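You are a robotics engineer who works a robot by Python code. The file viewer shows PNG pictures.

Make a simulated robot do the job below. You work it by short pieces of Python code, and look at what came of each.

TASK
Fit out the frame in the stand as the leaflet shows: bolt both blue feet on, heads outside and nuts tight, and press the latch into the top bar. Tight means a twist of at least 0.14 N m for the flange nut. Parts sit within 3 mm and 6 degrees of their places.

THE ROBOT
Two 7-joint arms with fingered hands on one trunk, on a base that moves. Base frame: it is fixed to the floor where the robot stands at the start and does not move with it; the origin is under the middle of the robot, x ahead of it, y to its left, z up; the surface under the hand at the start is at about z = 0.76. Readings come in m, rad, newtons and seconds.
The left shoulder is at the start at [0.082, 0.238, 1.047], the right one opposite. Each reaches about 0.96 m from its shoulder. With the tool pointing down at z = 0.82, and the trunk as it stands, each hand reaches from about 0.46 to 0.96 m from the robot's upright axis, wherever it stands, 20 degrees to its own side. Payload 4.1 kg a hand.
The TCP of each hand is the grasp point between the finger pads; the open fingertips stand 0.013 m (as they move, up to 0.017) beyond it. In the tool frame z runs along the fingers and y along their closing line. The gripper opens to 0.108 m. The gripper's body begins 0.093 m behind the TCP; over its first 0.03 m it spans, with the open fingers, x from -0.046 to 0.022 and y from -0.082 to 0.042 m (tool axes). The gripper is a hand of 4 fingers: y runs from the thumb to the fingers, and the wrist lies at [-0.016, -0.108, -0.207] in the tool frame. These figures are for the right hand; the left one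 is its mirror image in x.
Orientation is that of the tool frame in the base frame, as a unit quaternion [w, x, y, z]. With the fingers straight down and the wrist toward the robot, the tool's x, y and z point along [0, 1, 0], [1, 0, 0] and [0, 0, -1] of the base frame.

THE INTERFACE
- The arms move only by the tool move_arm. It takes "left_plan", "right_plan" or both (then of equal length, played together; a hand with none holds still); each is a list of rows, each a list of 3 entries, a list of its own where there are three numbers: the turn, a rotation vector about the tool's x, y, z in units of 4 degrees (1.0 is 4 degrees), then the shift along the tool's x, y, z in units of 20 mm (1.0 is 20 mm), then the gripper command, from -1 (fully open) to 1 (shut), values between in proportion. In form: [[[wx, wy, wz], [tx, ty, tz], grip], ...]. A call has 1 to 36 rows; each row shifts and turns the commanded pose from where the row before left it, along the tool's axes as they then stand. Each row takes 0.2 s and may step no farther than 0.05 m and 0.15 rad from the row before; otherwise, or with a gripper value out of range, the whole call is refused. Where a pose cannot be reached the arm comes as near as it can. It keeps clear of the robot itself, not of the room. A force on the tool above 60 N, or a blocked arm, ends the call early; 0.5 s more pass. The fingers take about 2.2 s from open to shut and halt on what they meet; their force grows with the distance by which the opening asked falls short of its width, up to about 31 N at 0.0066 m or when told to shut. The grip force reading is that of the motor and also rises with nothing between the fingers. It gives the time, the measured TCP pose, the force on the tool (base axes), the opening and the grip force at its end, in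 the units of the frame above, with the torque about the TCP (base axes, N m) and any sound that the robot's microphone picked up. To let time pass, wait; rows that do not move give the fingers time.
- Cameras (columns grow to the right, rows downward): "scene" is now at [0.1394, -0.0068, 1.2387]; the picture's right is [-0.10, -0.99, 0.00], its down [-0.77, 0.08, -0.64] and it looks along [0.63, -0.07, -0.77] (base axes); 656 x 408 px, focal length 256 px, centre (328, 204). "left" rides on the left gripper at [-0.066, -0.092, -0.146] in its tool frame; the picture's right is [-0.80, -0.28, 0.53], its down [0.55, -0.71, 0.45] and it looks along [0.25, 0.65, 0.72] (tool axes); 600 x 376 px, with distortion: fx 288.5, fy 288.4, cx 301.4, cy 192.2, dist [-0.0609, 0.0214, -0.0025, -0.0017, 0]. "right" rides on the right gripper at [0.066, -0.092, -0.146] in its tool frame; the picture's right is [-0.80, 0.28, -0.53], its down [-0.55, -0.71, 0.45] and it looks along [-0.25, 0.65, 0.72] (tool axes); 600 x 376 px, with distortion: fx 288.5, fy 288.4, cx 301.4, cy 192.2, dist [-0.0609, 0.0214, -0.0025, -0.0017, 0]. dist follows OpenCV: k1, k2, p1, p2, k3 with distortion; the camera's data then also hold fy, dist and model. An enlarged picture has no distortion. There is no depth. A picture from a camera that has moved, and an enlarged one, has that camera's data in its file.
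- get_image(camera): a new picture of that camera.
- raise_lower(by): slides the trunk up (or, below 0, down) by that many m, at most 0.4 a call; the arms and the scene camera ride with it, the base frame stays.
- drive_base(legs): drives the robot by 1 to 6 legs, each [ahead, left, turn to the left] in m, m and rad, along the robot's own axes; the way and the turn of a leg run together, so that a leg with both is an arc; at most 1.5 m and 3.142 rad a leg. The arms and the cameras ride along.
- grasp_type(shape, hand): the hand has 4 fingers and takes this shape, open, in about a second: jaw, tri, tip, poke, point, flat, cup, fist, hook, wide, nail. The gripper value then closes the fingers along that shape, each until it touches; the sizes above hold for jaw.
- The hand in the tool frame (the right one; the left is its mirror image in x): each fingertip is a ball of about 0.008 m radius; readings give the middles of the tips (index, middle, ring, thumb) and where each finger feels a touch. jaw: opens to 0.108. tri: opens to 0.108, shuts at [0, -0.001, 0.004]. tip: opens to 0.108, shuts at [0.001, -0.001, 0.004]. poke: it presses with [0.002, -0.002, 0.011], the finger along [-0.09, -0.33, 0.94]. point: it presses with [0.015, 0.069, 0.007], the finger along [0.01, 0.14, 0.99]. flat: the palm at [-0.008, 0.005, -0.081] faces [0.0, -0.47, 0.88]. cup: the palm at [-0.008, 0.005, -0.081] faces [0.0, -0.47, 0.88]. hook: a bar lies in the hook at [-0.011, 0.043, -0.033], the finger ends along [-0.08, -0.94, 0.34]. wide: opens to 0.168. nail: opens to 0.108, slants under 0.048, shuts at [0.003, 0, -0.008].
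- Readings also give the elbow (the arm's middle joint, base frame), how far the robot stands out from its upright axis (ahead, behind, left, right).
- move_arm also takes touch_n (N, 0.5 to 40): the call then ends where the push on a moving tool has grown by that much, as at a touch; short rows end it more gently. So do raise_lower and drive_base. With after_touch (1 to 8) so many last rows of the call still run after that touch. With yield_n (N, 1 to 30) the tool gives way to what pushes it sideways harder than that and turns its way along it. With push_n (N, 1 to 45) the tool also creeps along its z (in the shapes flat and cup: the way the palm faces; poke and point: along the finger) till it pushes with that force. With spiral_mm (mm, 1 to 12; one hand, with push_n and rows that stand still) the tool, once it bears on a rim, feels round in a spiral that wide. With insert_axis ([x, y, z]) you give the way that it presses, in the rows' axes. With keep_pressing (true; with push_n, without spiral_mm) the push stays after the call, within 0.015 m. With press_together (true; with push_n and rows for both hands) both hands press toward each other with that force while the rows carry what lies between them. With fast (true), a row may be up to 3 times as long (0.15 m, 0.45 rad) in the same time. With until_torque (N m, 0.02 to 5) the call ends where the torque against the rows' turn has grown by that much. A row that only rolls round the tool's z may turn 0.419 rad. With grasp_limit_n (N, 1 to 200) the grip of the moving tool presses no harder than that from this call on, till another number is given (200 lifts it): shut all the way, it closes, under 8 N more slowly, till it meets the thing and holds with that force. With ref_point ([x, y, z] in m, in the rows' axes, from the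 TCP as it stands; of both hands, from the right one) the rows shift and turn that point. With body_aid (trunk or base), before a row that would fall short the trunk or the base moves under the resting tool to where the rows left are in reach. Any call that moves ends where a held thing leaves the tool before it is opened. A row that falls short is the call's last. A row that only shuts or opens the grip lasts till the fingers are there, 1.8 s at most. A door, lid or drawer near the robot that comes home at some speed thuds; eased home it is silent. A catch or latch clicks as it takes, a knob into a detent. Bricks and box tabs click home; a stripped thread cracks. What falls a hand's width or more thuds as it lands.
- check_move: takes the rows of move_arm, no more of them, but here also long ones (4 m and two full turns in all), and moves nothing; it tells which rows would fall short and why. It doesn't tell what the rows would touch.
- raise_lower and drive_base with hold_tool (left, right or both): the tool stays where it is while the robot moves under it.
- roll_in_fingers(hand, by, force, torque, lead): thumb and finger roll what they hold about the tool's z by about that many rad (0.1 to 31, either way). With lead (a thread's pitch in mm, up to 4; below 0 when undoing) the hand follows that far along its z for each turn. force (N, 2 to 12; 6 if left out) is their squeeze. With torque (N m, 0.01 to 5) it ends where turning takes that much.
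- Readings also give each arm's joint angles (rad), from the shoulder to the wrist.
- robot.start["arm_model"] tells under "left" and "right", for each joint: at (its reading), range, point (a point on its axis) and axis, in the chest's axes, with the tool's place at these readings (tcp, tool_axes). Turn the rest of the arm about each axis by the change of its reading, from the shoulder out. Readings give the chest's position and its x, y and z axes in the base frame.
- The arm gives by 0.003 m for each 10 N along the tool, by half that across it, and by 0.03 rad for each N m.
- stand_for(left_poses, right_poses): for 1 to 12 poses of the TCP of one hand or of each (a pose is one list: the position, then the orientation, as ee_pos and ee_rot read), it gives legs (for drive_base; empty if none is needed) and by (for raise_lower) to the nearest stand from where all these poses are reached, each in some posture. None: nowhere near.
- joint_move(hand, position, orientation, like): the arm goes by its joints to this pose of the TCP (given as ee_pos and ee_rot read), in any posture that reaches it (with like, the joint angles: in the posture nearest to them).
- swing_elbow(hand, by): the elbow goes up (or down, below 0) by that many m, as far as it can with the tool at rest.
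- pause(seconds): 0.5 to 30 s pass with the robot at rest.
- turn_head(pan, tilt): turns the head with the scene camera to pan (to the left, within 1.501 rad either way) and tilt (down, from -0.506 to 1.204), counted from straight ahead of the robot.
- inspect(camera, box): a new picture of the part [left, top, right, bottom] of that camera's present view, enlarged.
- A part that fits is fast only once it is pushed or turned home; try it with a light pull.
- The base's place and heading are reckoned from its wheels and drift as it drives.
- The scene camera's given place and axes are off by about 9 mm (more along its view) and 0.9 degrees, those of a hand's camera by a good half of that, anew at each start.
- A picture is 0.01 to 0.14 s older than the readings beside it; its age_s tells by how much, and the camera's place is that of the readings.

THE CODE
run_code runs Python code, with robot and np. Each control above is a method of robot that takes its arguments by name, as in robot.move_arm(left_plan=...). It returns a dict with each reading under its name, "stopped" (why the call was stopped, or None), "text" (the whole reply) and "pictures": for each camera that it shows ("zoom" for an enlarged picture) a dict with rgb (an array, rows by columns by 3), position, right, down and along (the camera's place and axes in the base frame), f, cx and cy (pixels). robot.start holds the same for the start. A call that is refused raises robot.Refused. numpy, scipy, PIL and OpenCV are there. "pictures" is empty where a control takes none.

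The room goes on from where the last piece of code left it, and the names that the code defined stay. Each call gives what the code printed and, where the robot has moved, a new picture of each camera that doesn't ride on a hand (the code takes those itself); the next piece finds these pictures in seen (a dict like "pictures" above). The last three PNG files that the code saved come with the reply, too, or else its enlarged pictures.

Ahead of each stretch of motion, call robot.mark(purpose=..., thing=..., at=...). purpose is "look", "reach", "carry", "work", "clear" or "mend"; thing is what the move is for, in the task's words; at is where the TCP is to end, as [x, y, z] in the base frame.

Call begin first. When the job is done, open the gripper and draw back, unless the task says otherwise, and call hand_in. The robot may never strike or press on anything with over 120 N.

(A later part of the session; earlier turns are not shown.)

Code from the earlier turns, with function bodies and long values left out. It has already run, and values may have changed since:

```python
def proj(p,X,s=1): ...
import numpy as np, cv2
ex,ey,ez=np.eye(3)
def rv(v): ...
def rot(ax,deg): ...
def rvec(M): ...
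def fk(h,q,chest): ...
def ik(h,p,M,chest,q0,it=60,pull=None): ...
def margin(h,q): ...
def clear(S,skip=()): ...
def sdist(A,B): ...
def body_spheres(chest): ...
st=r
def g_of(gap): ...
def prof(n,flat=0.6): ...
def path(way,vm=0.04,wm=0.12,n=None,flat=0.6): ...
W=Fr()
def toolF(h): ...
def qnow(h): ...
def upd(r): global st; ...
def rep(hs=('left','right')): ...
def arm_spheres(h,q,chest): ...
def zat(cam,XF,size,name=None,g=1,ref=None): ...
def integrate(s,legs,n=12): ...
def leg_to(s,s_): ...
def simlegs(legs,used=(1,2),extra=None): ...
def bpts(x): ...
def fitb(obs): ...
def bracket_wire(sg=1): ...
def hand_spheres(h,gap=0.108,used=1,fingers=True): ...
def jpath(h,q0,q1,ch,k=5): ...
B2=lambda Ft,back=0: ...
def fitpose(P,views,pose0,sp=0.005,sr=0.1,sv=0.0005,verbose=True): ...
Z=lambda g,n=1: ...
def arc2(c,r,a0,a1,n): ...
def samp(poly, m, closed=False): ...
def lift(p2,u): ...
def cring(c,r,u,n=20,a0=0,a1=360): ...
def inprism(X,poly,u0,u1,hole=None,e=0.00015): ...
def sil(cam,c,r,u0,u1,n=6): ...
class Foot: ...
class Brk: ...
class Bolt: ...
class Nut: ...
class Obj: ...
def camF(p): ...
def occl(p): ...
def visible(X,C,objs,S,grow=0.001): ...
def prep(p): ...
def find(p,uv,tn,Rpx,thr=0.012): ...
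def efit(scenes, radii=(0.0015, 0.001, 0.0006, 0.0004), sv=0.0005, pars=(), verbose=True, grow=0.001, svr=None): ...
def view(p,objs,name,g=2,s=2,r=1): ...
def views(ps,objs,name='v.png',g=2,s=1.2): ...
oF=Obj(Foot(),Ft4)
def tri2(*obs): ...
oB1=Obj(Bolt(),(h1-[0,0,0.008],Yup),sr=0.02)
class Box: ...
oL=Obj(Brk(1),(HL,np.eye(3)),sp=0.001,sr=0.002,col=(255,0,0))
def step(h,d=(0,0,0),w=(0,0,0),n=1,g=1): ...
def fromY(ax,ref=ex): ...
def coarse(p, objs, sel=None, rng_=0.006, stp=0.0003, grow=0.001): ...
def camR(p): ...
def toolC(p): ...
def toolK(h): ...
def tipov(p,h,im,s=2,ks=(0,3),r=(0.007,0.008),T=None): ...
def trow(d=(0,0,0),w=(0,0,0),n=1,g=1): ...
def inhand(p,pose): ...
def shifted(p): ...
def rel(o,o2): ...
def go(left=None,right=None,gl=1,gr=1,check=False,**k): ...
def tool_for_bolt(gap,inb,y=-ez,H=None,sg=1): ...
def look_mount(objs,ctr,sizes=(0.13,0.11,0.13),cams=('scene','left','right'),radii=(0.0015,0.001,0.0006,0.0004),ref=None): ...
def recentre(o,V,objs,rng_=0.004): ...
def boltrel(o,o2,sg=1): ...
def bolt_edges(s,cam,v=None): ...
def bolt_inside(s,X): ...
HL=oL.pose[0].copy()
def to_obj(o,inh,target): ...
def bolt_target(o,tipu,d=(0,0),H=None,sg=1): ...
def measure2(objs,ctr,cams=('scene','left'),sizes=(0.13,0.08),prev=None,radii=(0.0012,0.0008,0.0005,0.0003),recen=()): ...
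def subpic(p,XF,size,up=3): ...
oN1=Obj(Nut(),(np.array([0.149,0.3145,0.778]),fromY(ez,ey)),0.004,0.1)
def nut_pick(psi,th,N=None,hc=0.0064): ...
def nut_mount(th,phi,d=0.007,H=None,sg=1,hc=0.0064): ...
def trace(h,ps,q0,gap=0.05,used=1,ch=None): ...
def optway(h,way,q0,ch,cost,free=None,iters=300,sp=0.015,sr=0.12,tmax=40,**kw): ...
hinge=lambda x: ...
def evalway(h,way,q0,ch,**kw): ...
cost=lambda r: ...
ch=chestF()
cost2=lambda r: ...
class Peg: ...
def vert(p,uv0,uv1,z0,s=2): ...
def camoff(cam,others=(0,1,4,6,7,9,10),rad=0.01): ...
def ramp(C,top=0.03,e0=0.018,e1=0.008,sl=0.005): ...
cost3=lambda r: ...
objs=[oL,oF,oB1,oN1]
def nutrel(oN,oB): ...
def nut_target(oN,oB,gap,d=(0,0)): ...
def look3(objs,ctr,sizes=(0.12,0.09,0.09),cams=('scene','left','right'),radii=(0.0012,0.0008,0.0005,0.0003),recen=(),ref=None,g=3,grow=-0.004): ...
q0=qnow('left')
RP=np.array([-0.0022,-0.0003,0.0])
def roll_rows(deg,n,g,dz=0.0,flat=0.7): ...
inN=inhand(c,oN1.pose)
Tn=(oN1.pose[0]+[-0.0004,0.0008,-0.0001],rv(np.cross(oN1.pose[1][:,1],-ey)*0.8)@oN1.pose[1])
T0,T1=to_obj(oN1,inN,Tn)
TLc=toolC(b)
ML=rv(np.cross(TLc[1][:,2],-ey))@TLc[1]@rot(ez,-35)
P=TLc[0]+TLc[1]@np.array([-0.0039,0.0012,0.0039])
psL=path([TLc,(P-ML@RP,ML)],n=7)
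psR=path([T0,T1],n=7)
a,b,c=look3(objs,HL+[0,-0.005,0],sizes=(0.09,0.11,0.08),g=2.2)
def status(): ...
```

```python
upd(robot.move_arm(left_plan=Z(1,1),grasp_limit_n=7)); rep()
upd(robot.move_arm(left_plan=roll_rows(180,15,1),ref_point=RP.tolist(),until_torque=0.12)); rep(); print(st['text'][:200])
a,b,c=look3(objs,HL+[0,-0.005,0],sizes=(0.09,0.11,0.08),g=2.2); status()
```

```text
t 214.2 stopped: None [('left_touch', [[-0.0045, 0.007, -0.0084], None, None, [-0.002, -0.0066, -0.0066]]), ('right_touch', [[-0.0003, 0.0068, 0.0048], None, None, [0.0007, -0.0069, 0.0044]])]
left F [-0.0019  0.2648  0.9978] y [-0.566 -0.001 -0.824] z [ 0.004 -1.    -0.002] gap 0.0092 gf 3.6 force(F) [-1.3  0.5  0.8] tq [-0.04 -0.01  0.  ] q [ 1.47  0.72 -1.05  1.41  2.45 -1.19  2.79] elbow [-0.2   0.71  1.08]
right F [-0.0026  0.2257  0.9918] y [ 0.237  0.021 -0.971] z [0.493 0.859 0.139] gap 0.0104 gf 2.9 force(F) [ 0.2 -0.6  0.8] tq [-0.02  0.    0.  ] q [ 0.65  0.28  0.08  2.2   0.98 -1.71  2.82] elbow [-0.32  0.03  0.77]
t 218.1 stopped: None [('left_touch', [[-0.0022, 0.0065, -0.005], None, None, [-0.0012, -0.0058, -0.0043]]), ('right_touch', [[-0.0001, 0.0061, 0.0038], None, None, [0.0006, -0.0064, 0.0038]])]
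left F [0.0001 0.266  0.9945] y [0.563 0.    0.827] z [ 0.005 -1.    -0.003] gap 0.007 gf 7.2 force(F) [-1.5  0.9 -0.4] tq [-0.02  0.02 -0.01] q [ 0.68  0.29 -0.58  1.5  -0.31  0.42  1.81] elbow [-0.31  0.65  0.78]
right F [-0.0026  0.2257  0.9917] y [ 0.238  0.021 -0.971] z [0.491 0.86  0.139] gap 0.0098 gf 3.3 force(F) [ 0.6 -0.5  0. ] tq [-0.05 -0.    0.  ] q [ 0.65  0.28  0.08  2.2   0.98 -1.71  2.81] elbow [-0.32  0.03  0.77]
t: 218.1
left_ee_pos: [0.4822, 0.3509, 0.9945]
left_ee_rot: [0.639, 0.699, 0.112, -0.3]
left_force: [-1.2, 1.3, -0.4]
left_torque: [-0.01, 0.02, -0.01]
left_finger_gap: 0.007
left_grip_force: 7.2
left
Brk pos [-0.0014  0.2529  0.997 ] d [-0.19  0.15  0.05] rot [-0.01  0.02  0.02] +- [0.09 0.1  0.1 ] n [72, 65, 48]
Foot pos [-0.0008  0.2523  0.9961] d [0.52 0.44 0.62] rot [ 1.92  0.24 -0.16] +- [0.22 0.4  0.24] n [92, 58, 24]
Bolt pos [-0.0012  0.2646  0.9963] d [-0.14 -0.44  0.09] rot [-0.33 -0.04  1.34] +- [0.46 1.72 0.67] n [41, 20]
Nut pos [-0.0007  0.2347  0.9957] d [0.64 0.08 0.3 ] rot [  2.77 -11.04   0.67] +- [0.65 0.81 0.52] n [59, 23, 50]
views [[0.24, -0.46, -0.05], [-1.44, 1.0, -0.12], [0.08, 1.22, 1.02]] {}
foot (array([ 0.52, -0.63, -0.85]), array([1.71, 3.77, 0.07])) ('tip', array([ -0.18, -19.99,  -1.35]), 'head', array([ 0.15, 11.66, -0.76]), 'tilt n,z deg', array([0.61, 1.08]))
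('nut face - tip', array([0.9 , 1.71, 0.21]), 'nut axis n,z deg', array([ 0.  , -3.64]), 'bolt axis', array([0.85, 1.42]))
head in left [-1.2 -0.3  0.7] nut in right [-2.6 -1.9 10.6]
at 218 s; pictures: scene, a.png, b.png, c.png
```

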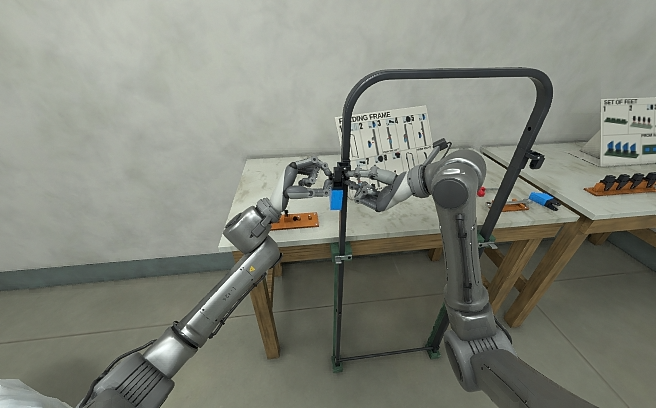

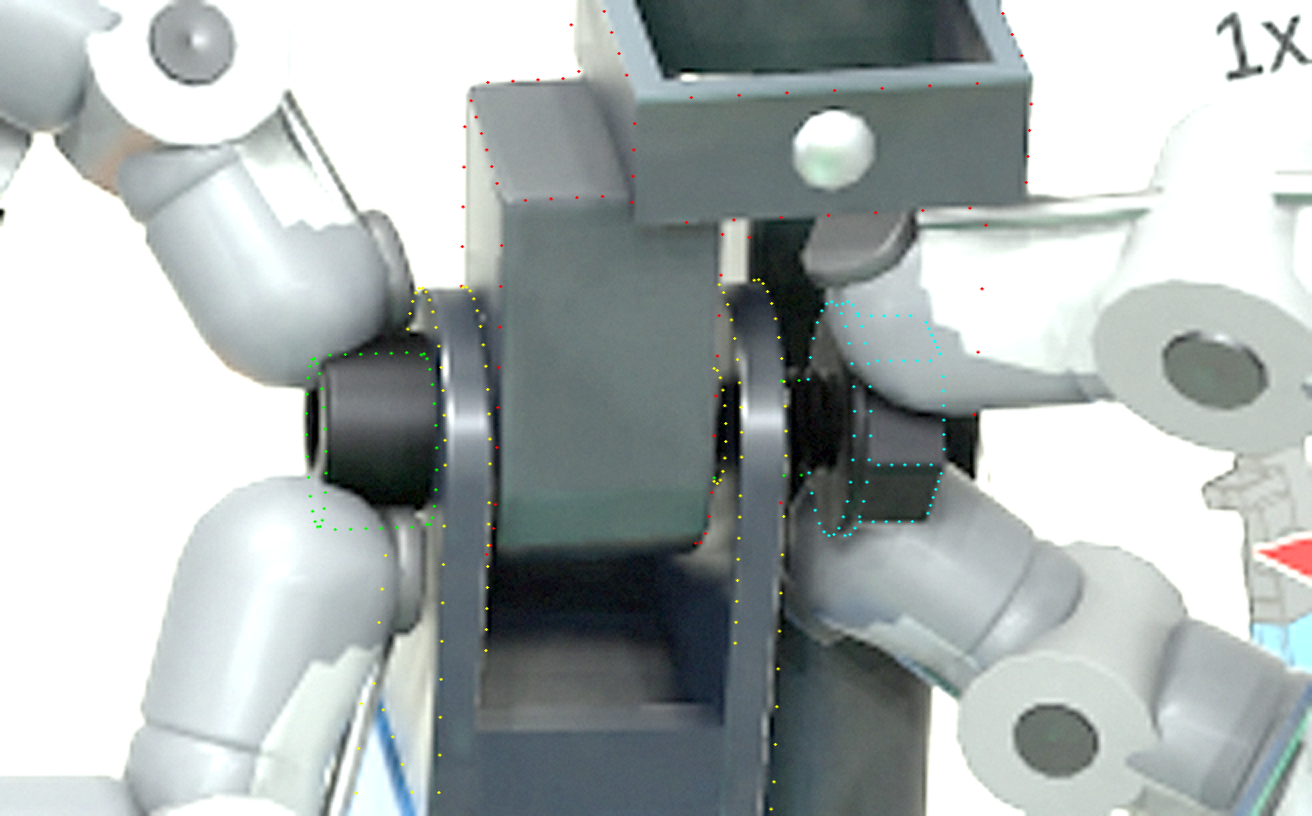

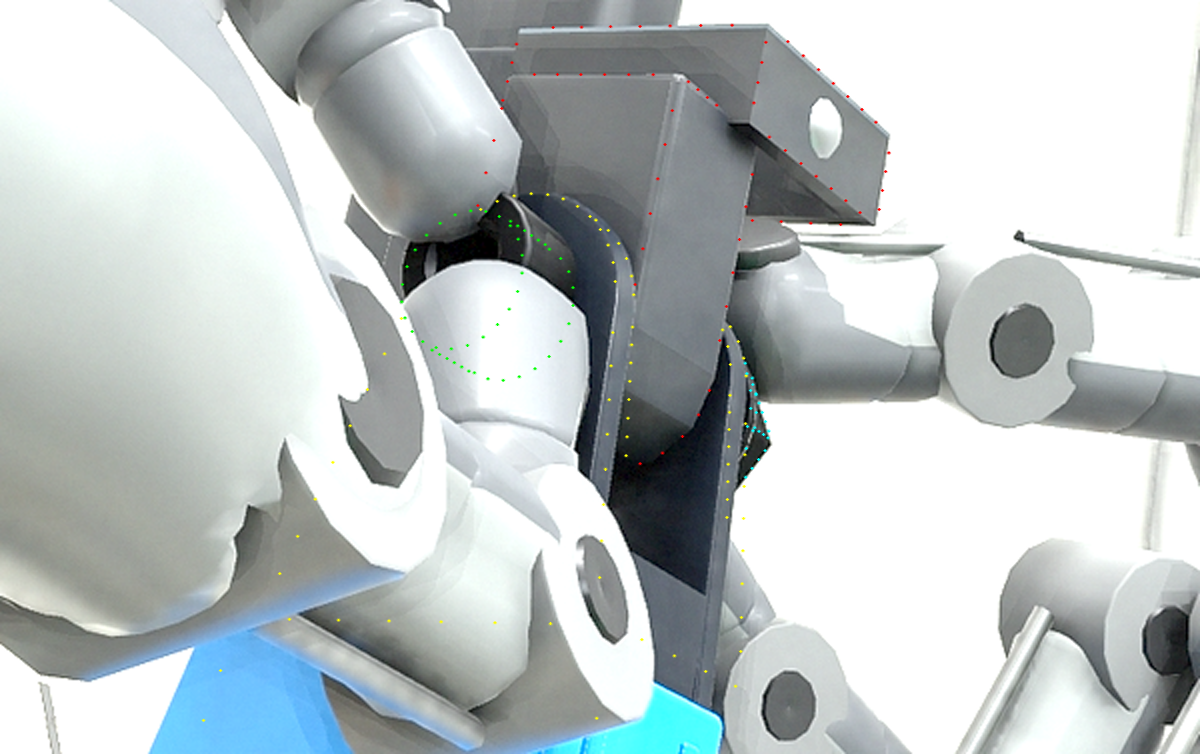

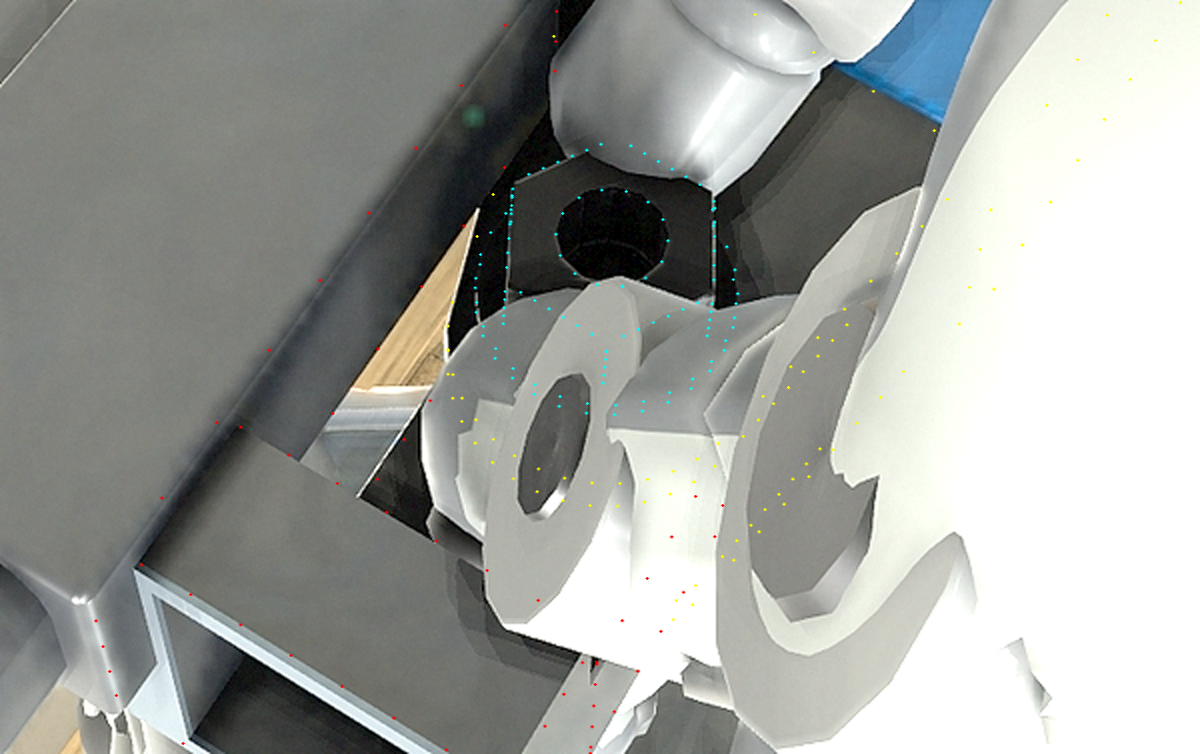

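```python
def foot_scan(oF,objs,V,H,angs=range(-24,13,3)):
    best=None; p0=oF.pose[0].copy()
    for an in angs:
        oF.pose=(p0,rot(ey,an)); sc=0
        for p in V:
            pc=camF(p); dv=p.get('dv',p.get('dv0',0)); Xl,Tl,w=oF.m.edges((pc['position']-dv-p0)@oF.pose[1]); X=Xl@oF.pose[1].T+p0; T=Tl@oF.pose[1].T
            uv=proj(pc,X+dv); tn=proj(pc,X+dv+T*1e-4)-uv; tn/=np.linalg.norm(tn,axis=1)[:,None]+1e-12; Hh,Wd=p['rgb'].shape[:2]
            ok=visible(X,pc['position']-dv,objs,occl(p),-0.002)&(uv[:,0]>6)&(uv[:,1]>6)&(uv[:,0]<Wd-6)&(uv[:,1]<Hh-6)&(Xl[:,2]<-0.02)
            if ok.sum()<4: continue
            q,nn,g,sw=find(p,uv[ok],tn[ok],0.0012/(((X-pc['position'])@pc['along']).mean()/pc['f'])); sc+=(g*sw).mean()
        if best is None or sc>best[0]: best=(sc,an)
    oF.pose=(p0,rot(ey,best[1])); return best
V=[zat(cm,HL+[0,0,-0.03],sz) for cm,sz in zip(('scene','left','right'),(0.22,0.22,0.22))]
for p,p_ in zip(V,(a,b,c)): p['dv0']=p_['dv']; p['sv']=0.002
oF.pose=(oF.pose[0],oF.pose[1]); oB1.pose=(oB1.pose[0]+[0,0,0.001],np.eye(3)); print(foot_scan(oF,objs,V,HL))
efit([(V+[a],objs)],grow=-0.002); views(V,objs,'a.png',g=2,s=1.1); print(rel(oF,oL),boltrel(oB1,oL))
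```

```text
(np.float32(2.2197075), -6)
Brk pos [-0.0014  0.2529  0.997 ] d [ 0.02 -0.1   0.03] rot [-0.02  0.02  0.01] +- [0.09 0.1  0.1 ] n [85, 66, 74, 68]
Foot pos [-0.0011  0.2523  0.9962] d [-0.22 -0.02  0.01] rot [1.84 1.2  0.16] +- [0.13 0.26 0.22] n [119, 82, 30, 92]
Bolt pos [-0.0012  0.2646  0.9979] d [-0.05 -0.01  0.63] rot [ 2.32 -0.   -1.12] +- [0.33 1.72 0.46] n [44, 25, 46]
Nut pos [-0.0009  0.2347  0.9958] d [-0.18 -0.02  0.11] rot [ 0.08  1.37 -0.11] +- [0.54 0.75 0.46] n [50, 25, 43, 56]
views [[-0.16, -0.33, 0.07], [-1.12, 0.47, -0.06], [0.16, 1.1, 1.14], [0.24, -0.41, -0.09]] {}
(array([ 0.28, -0.56, -0.87]), array([ 1.54, -4.35,  0.31])) ('tip', array([ -0.4 , -19.87,  -0.26]), 'head', array([ 0.1 , 11.76,  0.84]), 'tilt n,z deg', array([0.9, 2. ]))
at 218 s; pictures: a.png
```

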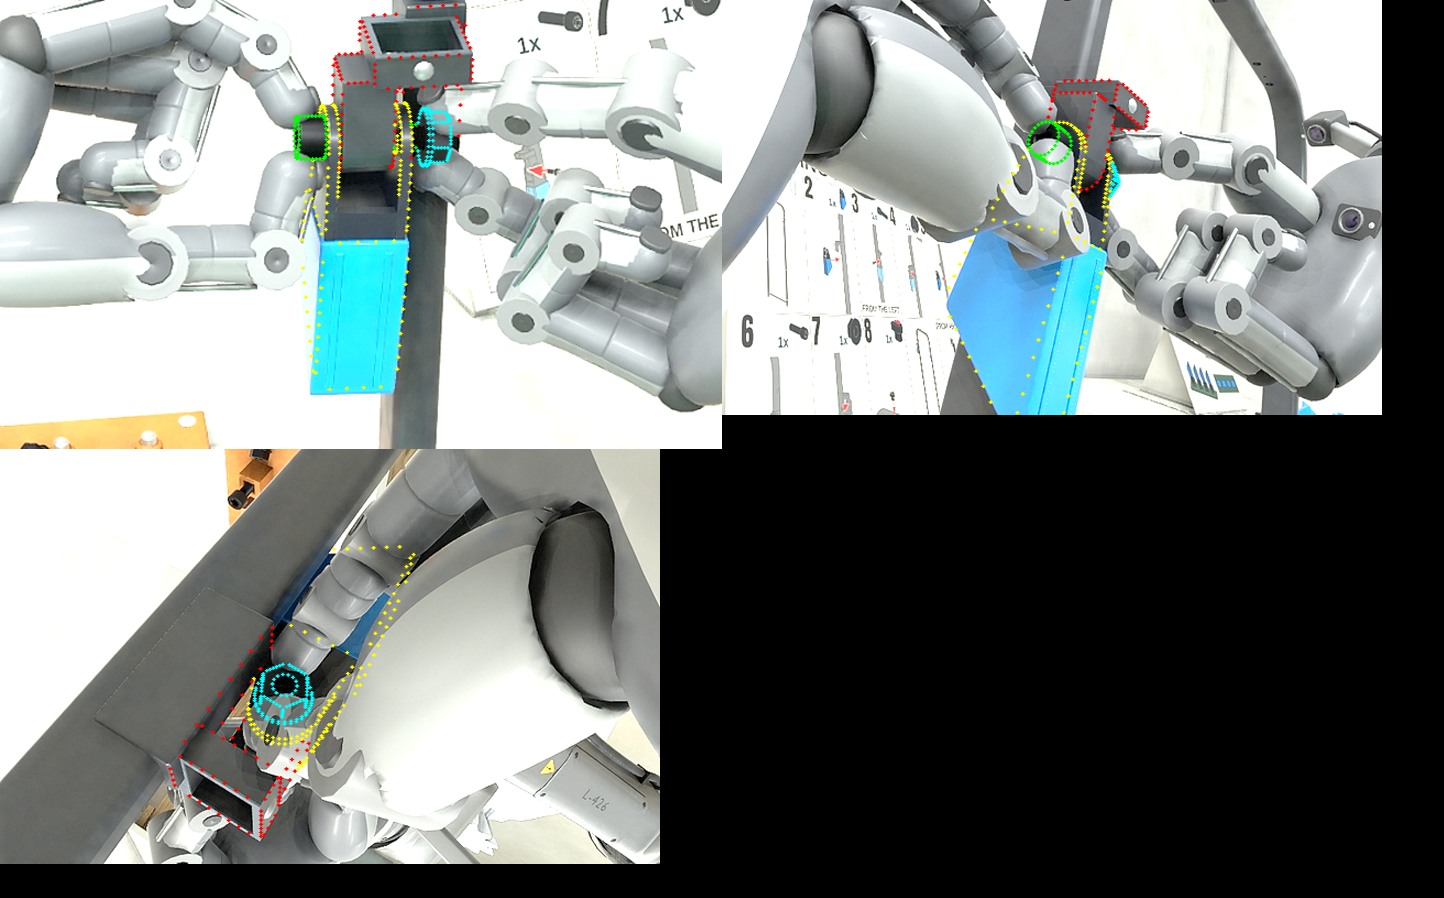

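```python
GO=g_of(0.0175); M=toolF('left')[1]; RPn=np.array([-0.0026,0.0003,0]); d=M@(RP-RPn)+[-0.0005,0,0]; RP=RPn
upd(robot.move_arm(left_plan=Z(GO,1)+step('left',d,n=2,g=GO),right_plan=Z(1,1)+step('right',[-0.0003,0.0018,0.0006],n=2),grasp_limit_n=9)); rep()
def cycle(deg=180,tq=0.12,nb=12,nf=14,**k):
    upd(robot.move_arm(left_plan=Z(GO,1)[:cycle.open]+roll_rows(-cycle.last,nb,GO)+Z(1,1),ref_point=RP.tolist(),**k)); s1=st
    if st['stopped']: print('back stop',st['stopped']); return False
    M0=toolF('left')[1]; upd(robot.move_arm(left_plan=roll_rows(deg,nf,1),ref_point=RP.tolist(),until_torque=tq))
    ang=np.degrees(rvec(M0.T@toolF('left')[1])[2])%360; cycle.last=deg if not st['stopped'] else ang; cycle.open=1
    f=lambda s,h:(np.array(s[h+'_force'])@W.R).round(1)
    print('t',st['t'],'turned %.0f'%ang,st['stopped'],'L',s1['left_finger_gap'],st['left_finger_gap'],st['left_grip_force'],f(s1,'left'),f(st,'left'),'R',st['right_finger_gap'],st['right_grip_force'],f(st,'right'),'tq',(np.array(st['left_torque'])@W.R)[1].round(2),(np.array(st['right_torque'])@W.R)[1].round(2))
    return not st['stopped']
cycle.last=180; cycle.open=0
cycle()
oF.pose=(oF.pose[0],rot(ey,-6)); oN1.pose=(oN1.pose[0]+[0,0.0018,0.0005],oN1.pose[1]); oB1.pose=(oB1.pose[0]+[0,0.001,-0.0005],np.eye(3))
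a,b,c=look3(objs,HL+[0,-0.005,0],sizes=(0.09,0.11,0.08),g=2.2); status(); rep()
```

```text
t 220.3 stopped: None [('right_touch', [[0.0005, 0.0059, 0.004], None, None, [0.0007, -0.0088, 0.0027]])]
left F [0.0011 0.2659 0.9941] y [0.565 0.001 0.825] z [ 0.005 -1.    -0.002] gap 0.0182 gf 0.0 force(F) [-0.3  0.4 -0.1] tq [-0.02  0.02  0.01] q [ 0.68  0.29 -0.58  1.5  -0.31  0.42  1.8 ] elbow [-0.31  0.65  0.77]
right F [-0.0031  0.2262  0.9931] y [ 0.236  0.021 -0.972] z [0.495 0.858 0.139] gap 0.0086 gf 3.9 force(F) [-0.1 -1.4 -0.9] tq [-0.01  0.01 -0.02] q [ 0.65  0.28  0.07  2.2   0.98 -1.71  2.82] elbow [-0.32  0.03  0.77]
t 228.3 turned 180 None L 0.0089 0.0074 9.1 [-1.7  2.8  1.2] [0.7 0.3 0.6] R 0.0095 9.0 [ 0.2 -1.3 -1.1] tq 0.03 -0.03
Brk pos [-0.0016  0.2531  0.9971] d [-0.21  0.21  0.07] rot [0.   0.04 0.03] +- [0.09 0.1  0.1 ] n [76, 66, 50]
Foot pos [-0.0012  0.2525  0.9956] d [-0.15  0.2  -0.59] rot [ 0.33  0.26 -0.31] +- [0.21 0.41 0.23] n [100, 56, 24]
Bolt pos [-0.0012  0.2654  0.9969] d [ 0.03 -0.22 -0.53] rot [ 0.11  0.   -1.54] +- [0.48 1.72 0.57] n [41, 27]
Nut pos [-0.0008  0.2356  0.9963] d [ 0.09 -0.86 -0.07] rot [-3.9  -2.09 -0.14] +- [0.68 0.99 0.6 ] n [54, 23, 45]
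views [[-0.25, -0.35, -0.28], [0.22, 0.15, -0.61], [-0.03, 1.55, 1.18]] {}
foot (array([ 0.34, -0.57, -1.52]), array([ 0.01, -5.33, -0.1 ])) ('tip', array([ -0.4 , -19.32,  -0.14]), 'head', array([ 0.33, 12.32, -0.26]), 'tilt n,z deg', array([ 1.34, -0.21]))
('nut face - tip', array([ 1.22,  1.86, -0.57]), 'nut axis n,z deg', array([-0.28,  0.17]), 'bolt axis', array([1.54, 0.11]))
head in left [-3.6  1.1  0.1] nut in right [-2.2 -2.4 10.7]
t 228.3 stopped: None [('left_touch', [[-0.0016, 0.0074, -0.0006], None, None, [-0.001, -0.006, -0.0037]]), ('right_touch', [[0.0004, 0.0063, 0.004], None, None, [0.0, -0.0081, 0.0041]])]
left F [0.0008 0.2654 0.9923] y [ 0.565 -0.003  0.825] z [ 0.001 -1.    -0.004] gap 0.0074 gf 9.1 force(F) [0.7 0.3 0.6] tq [0.01 0.03 0.01] q [ 0.68  0.29 -0.58  1.5  -0.3   0.42  1.8 ] elbow [-0.31  0.65  0.78]
right F [-0.0033  0.2261  0.9931] y [ 0.239  0.021 -0.971] z [0.492 0.859 0.14 ] gap 0.0095 gf 9.0 force(F) [ 0.2 -1.3 -1.1] tq [ 0.01 -0.03 -0.02] q [ 0.65  0.28  0.07  2.2   0.98 -1.71  2.82] elbow [-0.32  0.03  0.77]
at 229 s; pictures: scene, a.png, b.png, c.png
```

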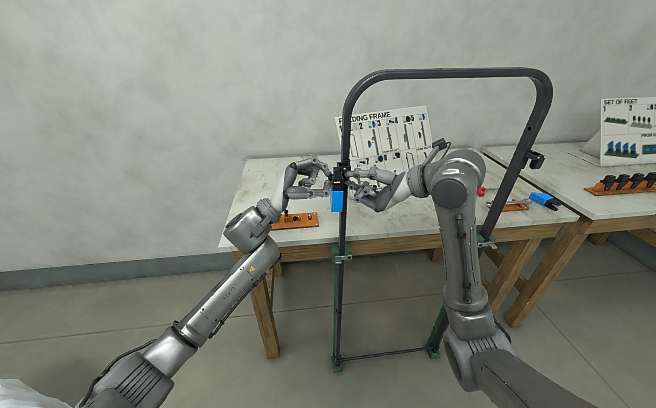

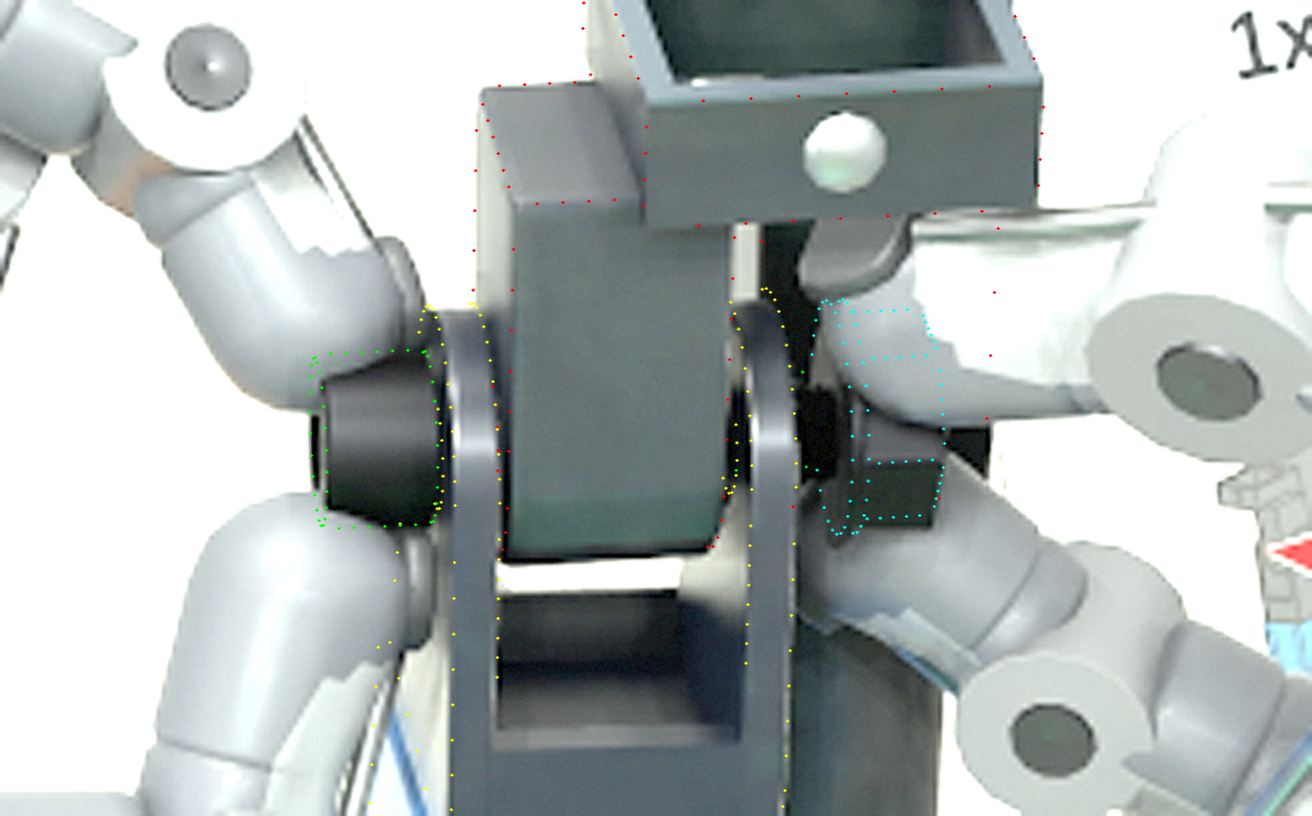

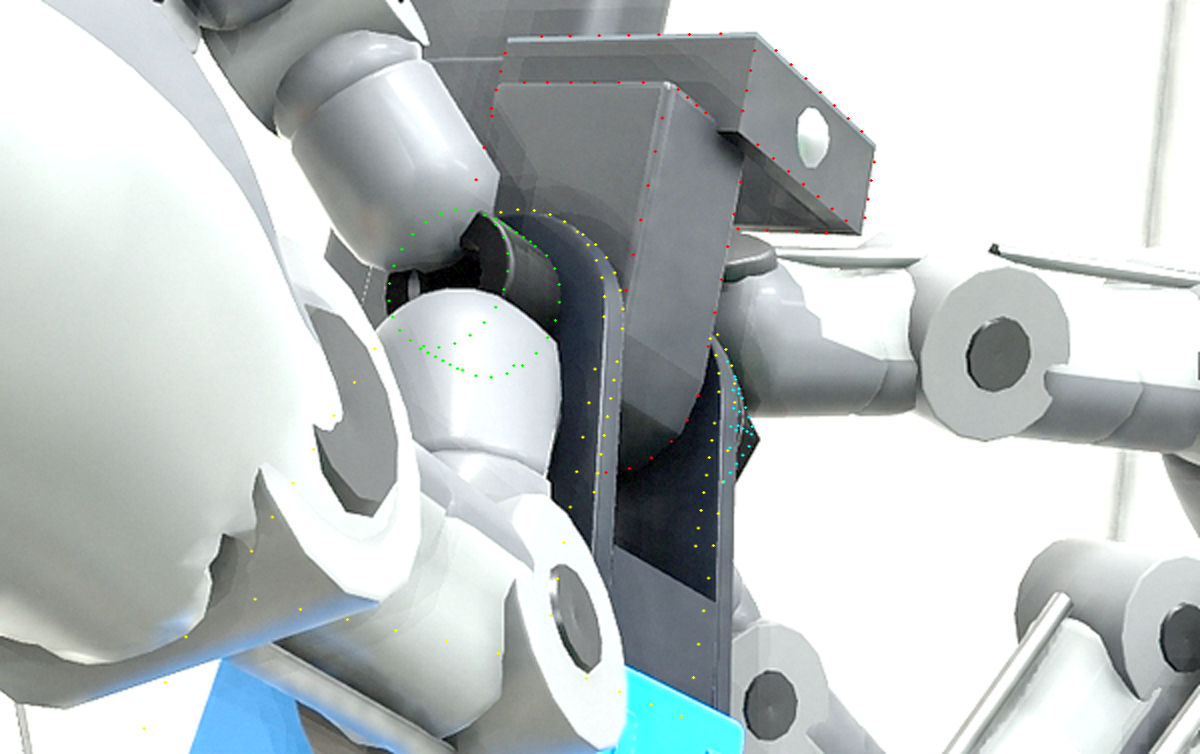

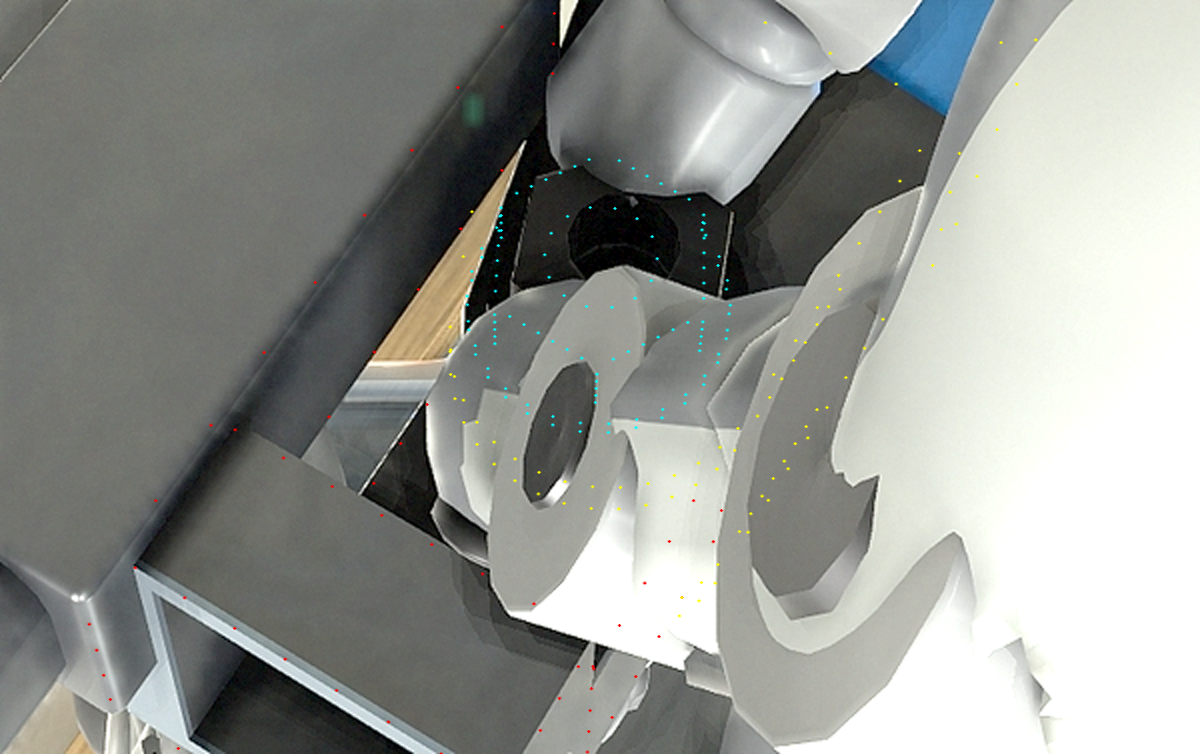

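```python
def nut_scan(oN,objs,V,spins=range(0,60,10)):
    best=None; p0,M0=oN.pose; ax=np.sign(M0[1,1])*ey; M0=rv(np.cross(M0[:,1],ax))@M0
    for sp in spins:
        oN.pose=(p0,M0@rot(ey,sp)); sc=sum(np.nan_to_num(coarse(p,objs,[oN],rng_=0.002,grow=-0.005)[1]) for p in V)
        if best is None or sc>best[0]: best=(sc,sp)
    oN.pose=(p0,M0@rot(ey,best[1])); recentre(oN,V,objs,0.002)
def look_nut(H=None,oLg=None,oFt=None,oB=None,oN=None,hn='right',sg=1,g=2.2):
    H=HL if H is None else H; oLg,oFt,oB,oN=objs; hb='left' if hn=='right' else 'right'
    V=[zat(cm,H+[0,-0.005*sg,0],sz) for cm,sz in zip(('scene',hb,hn),(0.09,0.11,0.08))]
    Vw=[zat(cm,H+[0,0,-0.03],0.22) for cm in ('scene',hb)]
    for p in V+Vw: p['sv']=0.001 if p['cam']=='scene' else 0.002; p.pop('dv',None)
    for p in V: p['dv0'],sc=coarse(p,objs,[oLg],rng_=0.005)
    for p,q in zip(Vw,V): p['dv0']=q['dv0']
    foot_scan(oFt,objs,Vw,H,angs=range(-20,13,2)); nut_scan(oN,objs,[V[0],V[2]]); oB.pose=(oB.pose[0],np.diag([1,sg,sg*1.0])); recentre(oB,V[:2],objs,0.002)
    efit([(V+Vw,objs)],grow=-0.004,radii=(0.001,0.0007,0.0005,0.0003),verbose=False)
    for p,nm in zip(V,'abc'): view(p,objs,nm+'.png',g=g,r=0.7)
    print('foot',rel(oFt,oLg)); print('bolt head',((oB.pose[0]-oLg.pose[0])*1000).round(2),'nut face',((oN.pose[0]-oLg.pose[0])*1000).round(2),'nut axis',np.degrees(oN.pose[1][[0,2],1]).round(1),'GAP LEFT %.2f mm'%(abs(oB.pose[0][1]-oN.pose[0][1])*1000-24.7))
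    print('head in hand',(inhand(V[1],oB.pose)[0]*1000).round(1),'nut in hand',(inhand(V[2],oN.pose)[0]*1000).round(1))
    return V
a,b,c=look_nut()
cycle() and cycle()
a,b,c=look_nut()
```

```text
foot (array([-0.09, -0.49, -2.11]), array([ 0.94,  2.76, -0.64]))
bolt head [ 0.13 12.32 -0.4 ] nut face [  0.03 -17.31  -1.56] nut axis [-0.3 -1.6] GAP LEFT 4.93 mm
head in hand [-3.8  0.5 -0.4] nut in hand [-3.1 -1.5 10.1]
t 237.6 turned 180 None L 0.0084 0.0075 8.6 [0.  0.2 0.1] [ 0.3  0.4 -0.5] R 0.0082 7.7 [-0.5 -0.  -1. ] tq 0.04 -0.02
t 246.2 turned 180 None L 0.0087 0.006 8.9 [-0.4  3.   0.3] [ 2.4  3.5 -0.1] R 0.0098 6.8 [ 1.1 -0.2  1.4] tq 0.04 0.04
foot (array([-0.89, -0.62, -1.56]), array([ 2.01, -7.64,  0.77]))
bolt head [-1.31 11.07  1.11] nut face [  2.53 -17.04  -2.49] nut axis [ 2.1 -2.7] GAP LEFT 3.41 mm
head in hand [-5.4  1.9  2.5] nut in hand [-0.7 -1.2 10. ]
at 246 s; pictures: scene, a.png, b.png, c.png
```

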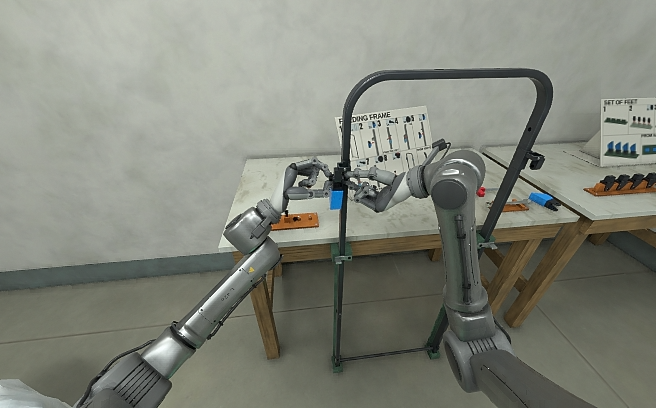

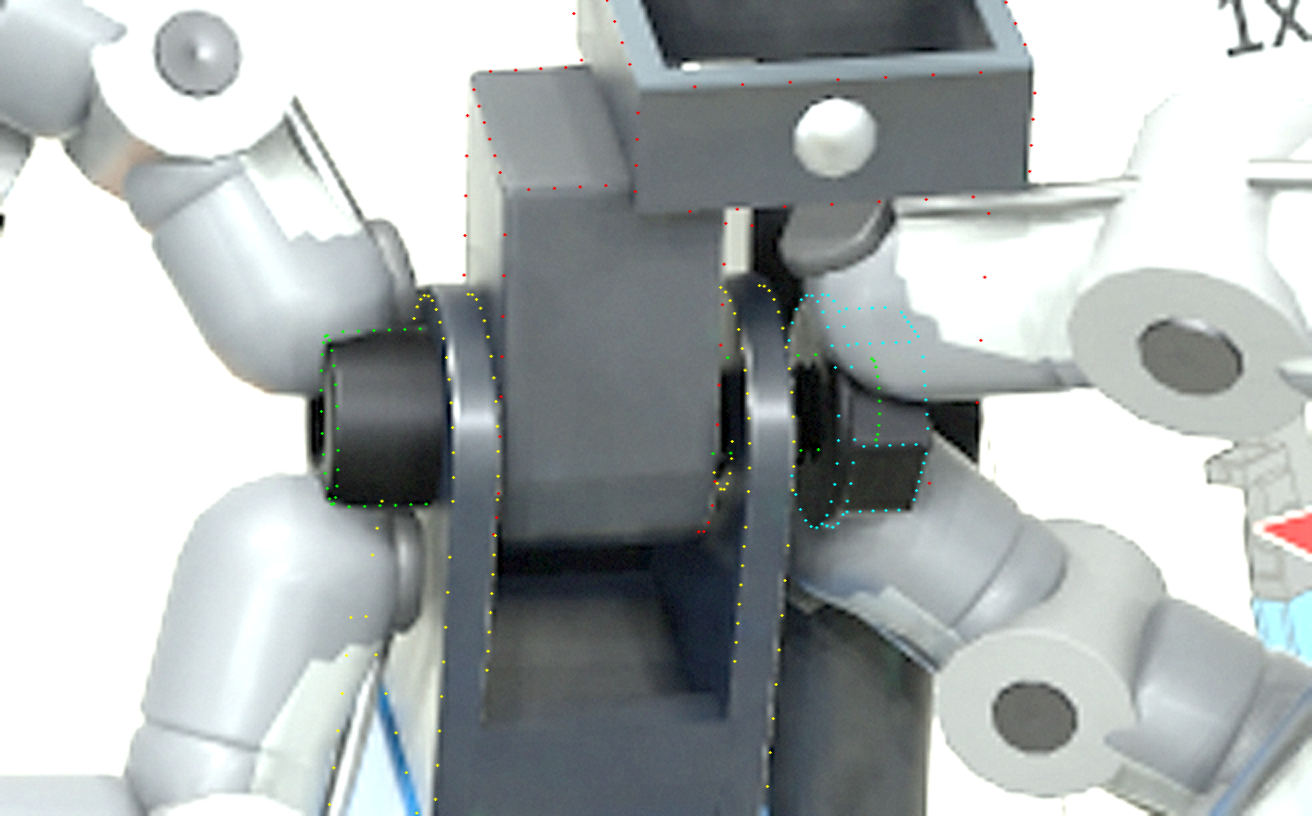

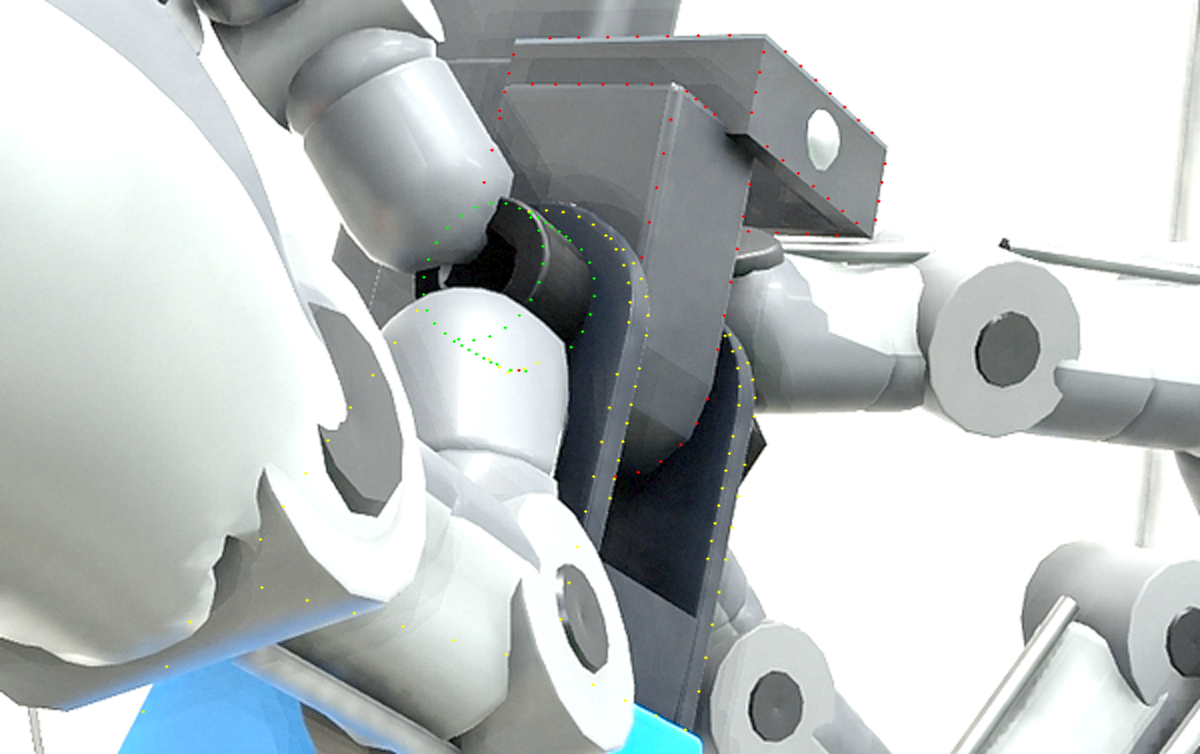

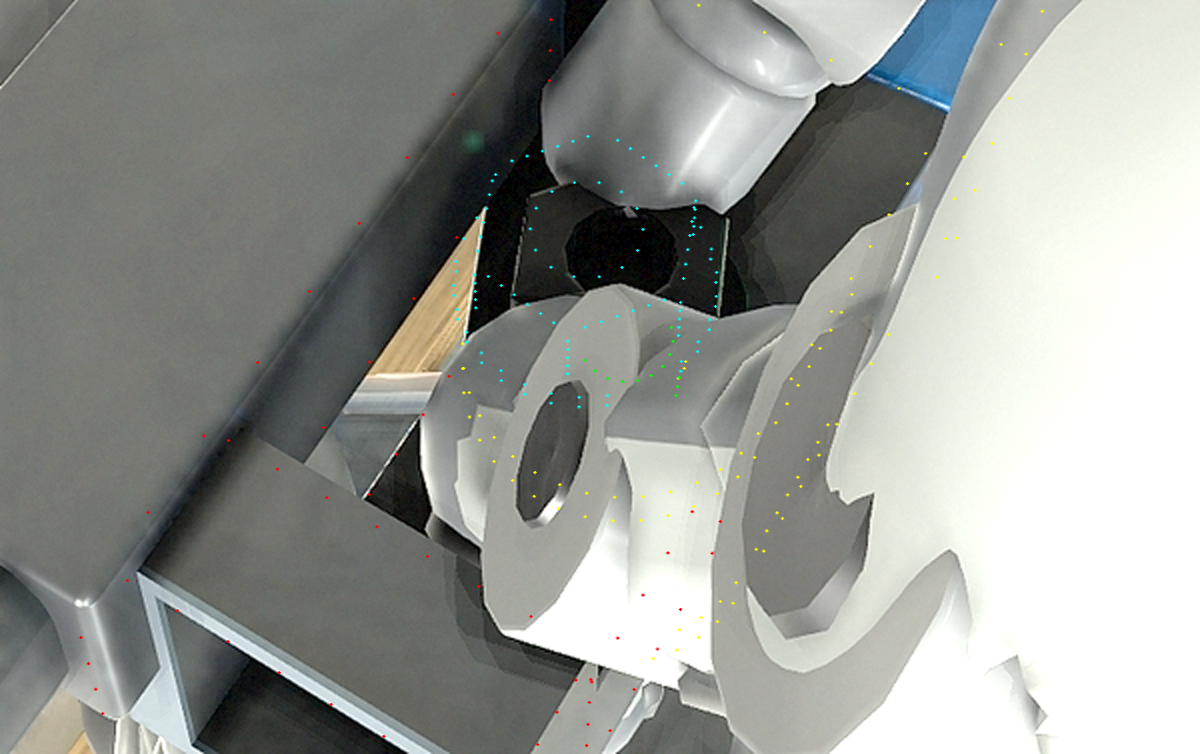

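```python
upd(robot.move_arm(left_plan=Z(GO,3),right_plan=Z(1,1)+step('right',[0,0.0025,0.0002],n=2))); rep()
a=zat('scene',HL+[0,-0.005,0],0.09,'a.png',g=2.5); b=zat('left',HL+[0,-0.005,0],0.09,'b.png',g=2.5); c=zat('right',HL+[0,-0.015,0],0.07,'c.png',g=3.5)
```

```text
t 248.1 stopped: None [('left_touch', [None, None, None, [-0.0056, -0.0128, -0.0009]]), ('right_touch', [[-0.0004, 0.0082, 0.006], None, None, [0.0006, -0.0096, 0.0032]])]
left F [0.0009 0.2651 0.9929] y [0.569 0.    0.822] z [ 0.006 -1.    -0.004] gap 0.0181 gf 0.1 force(F) [-0.2  1.1 -0.2] tq [-0.01  0.03 -0.02] q [ 0.68  0.3  -0.6   1.51 -0.26  0.4   1.77] elbow [-0.31  0.65  0.78]
right F [-0.0039  0.2275  0.9952] y [ 0.236  0.021 -0.971] z [0.492 0.859 0.139] gap 0.0082 gf 9.1 force(F) [ 0.1 -3.5 -1.5] tq [-0.02  0.02 -0.03] q [ 0.65  0.28  0.07  2.2   0.97 -1.71  2.82] elbow [-0.32  0.03  0.78]
at 248 s; pictures: scene, a.png, b.png, c.png
```

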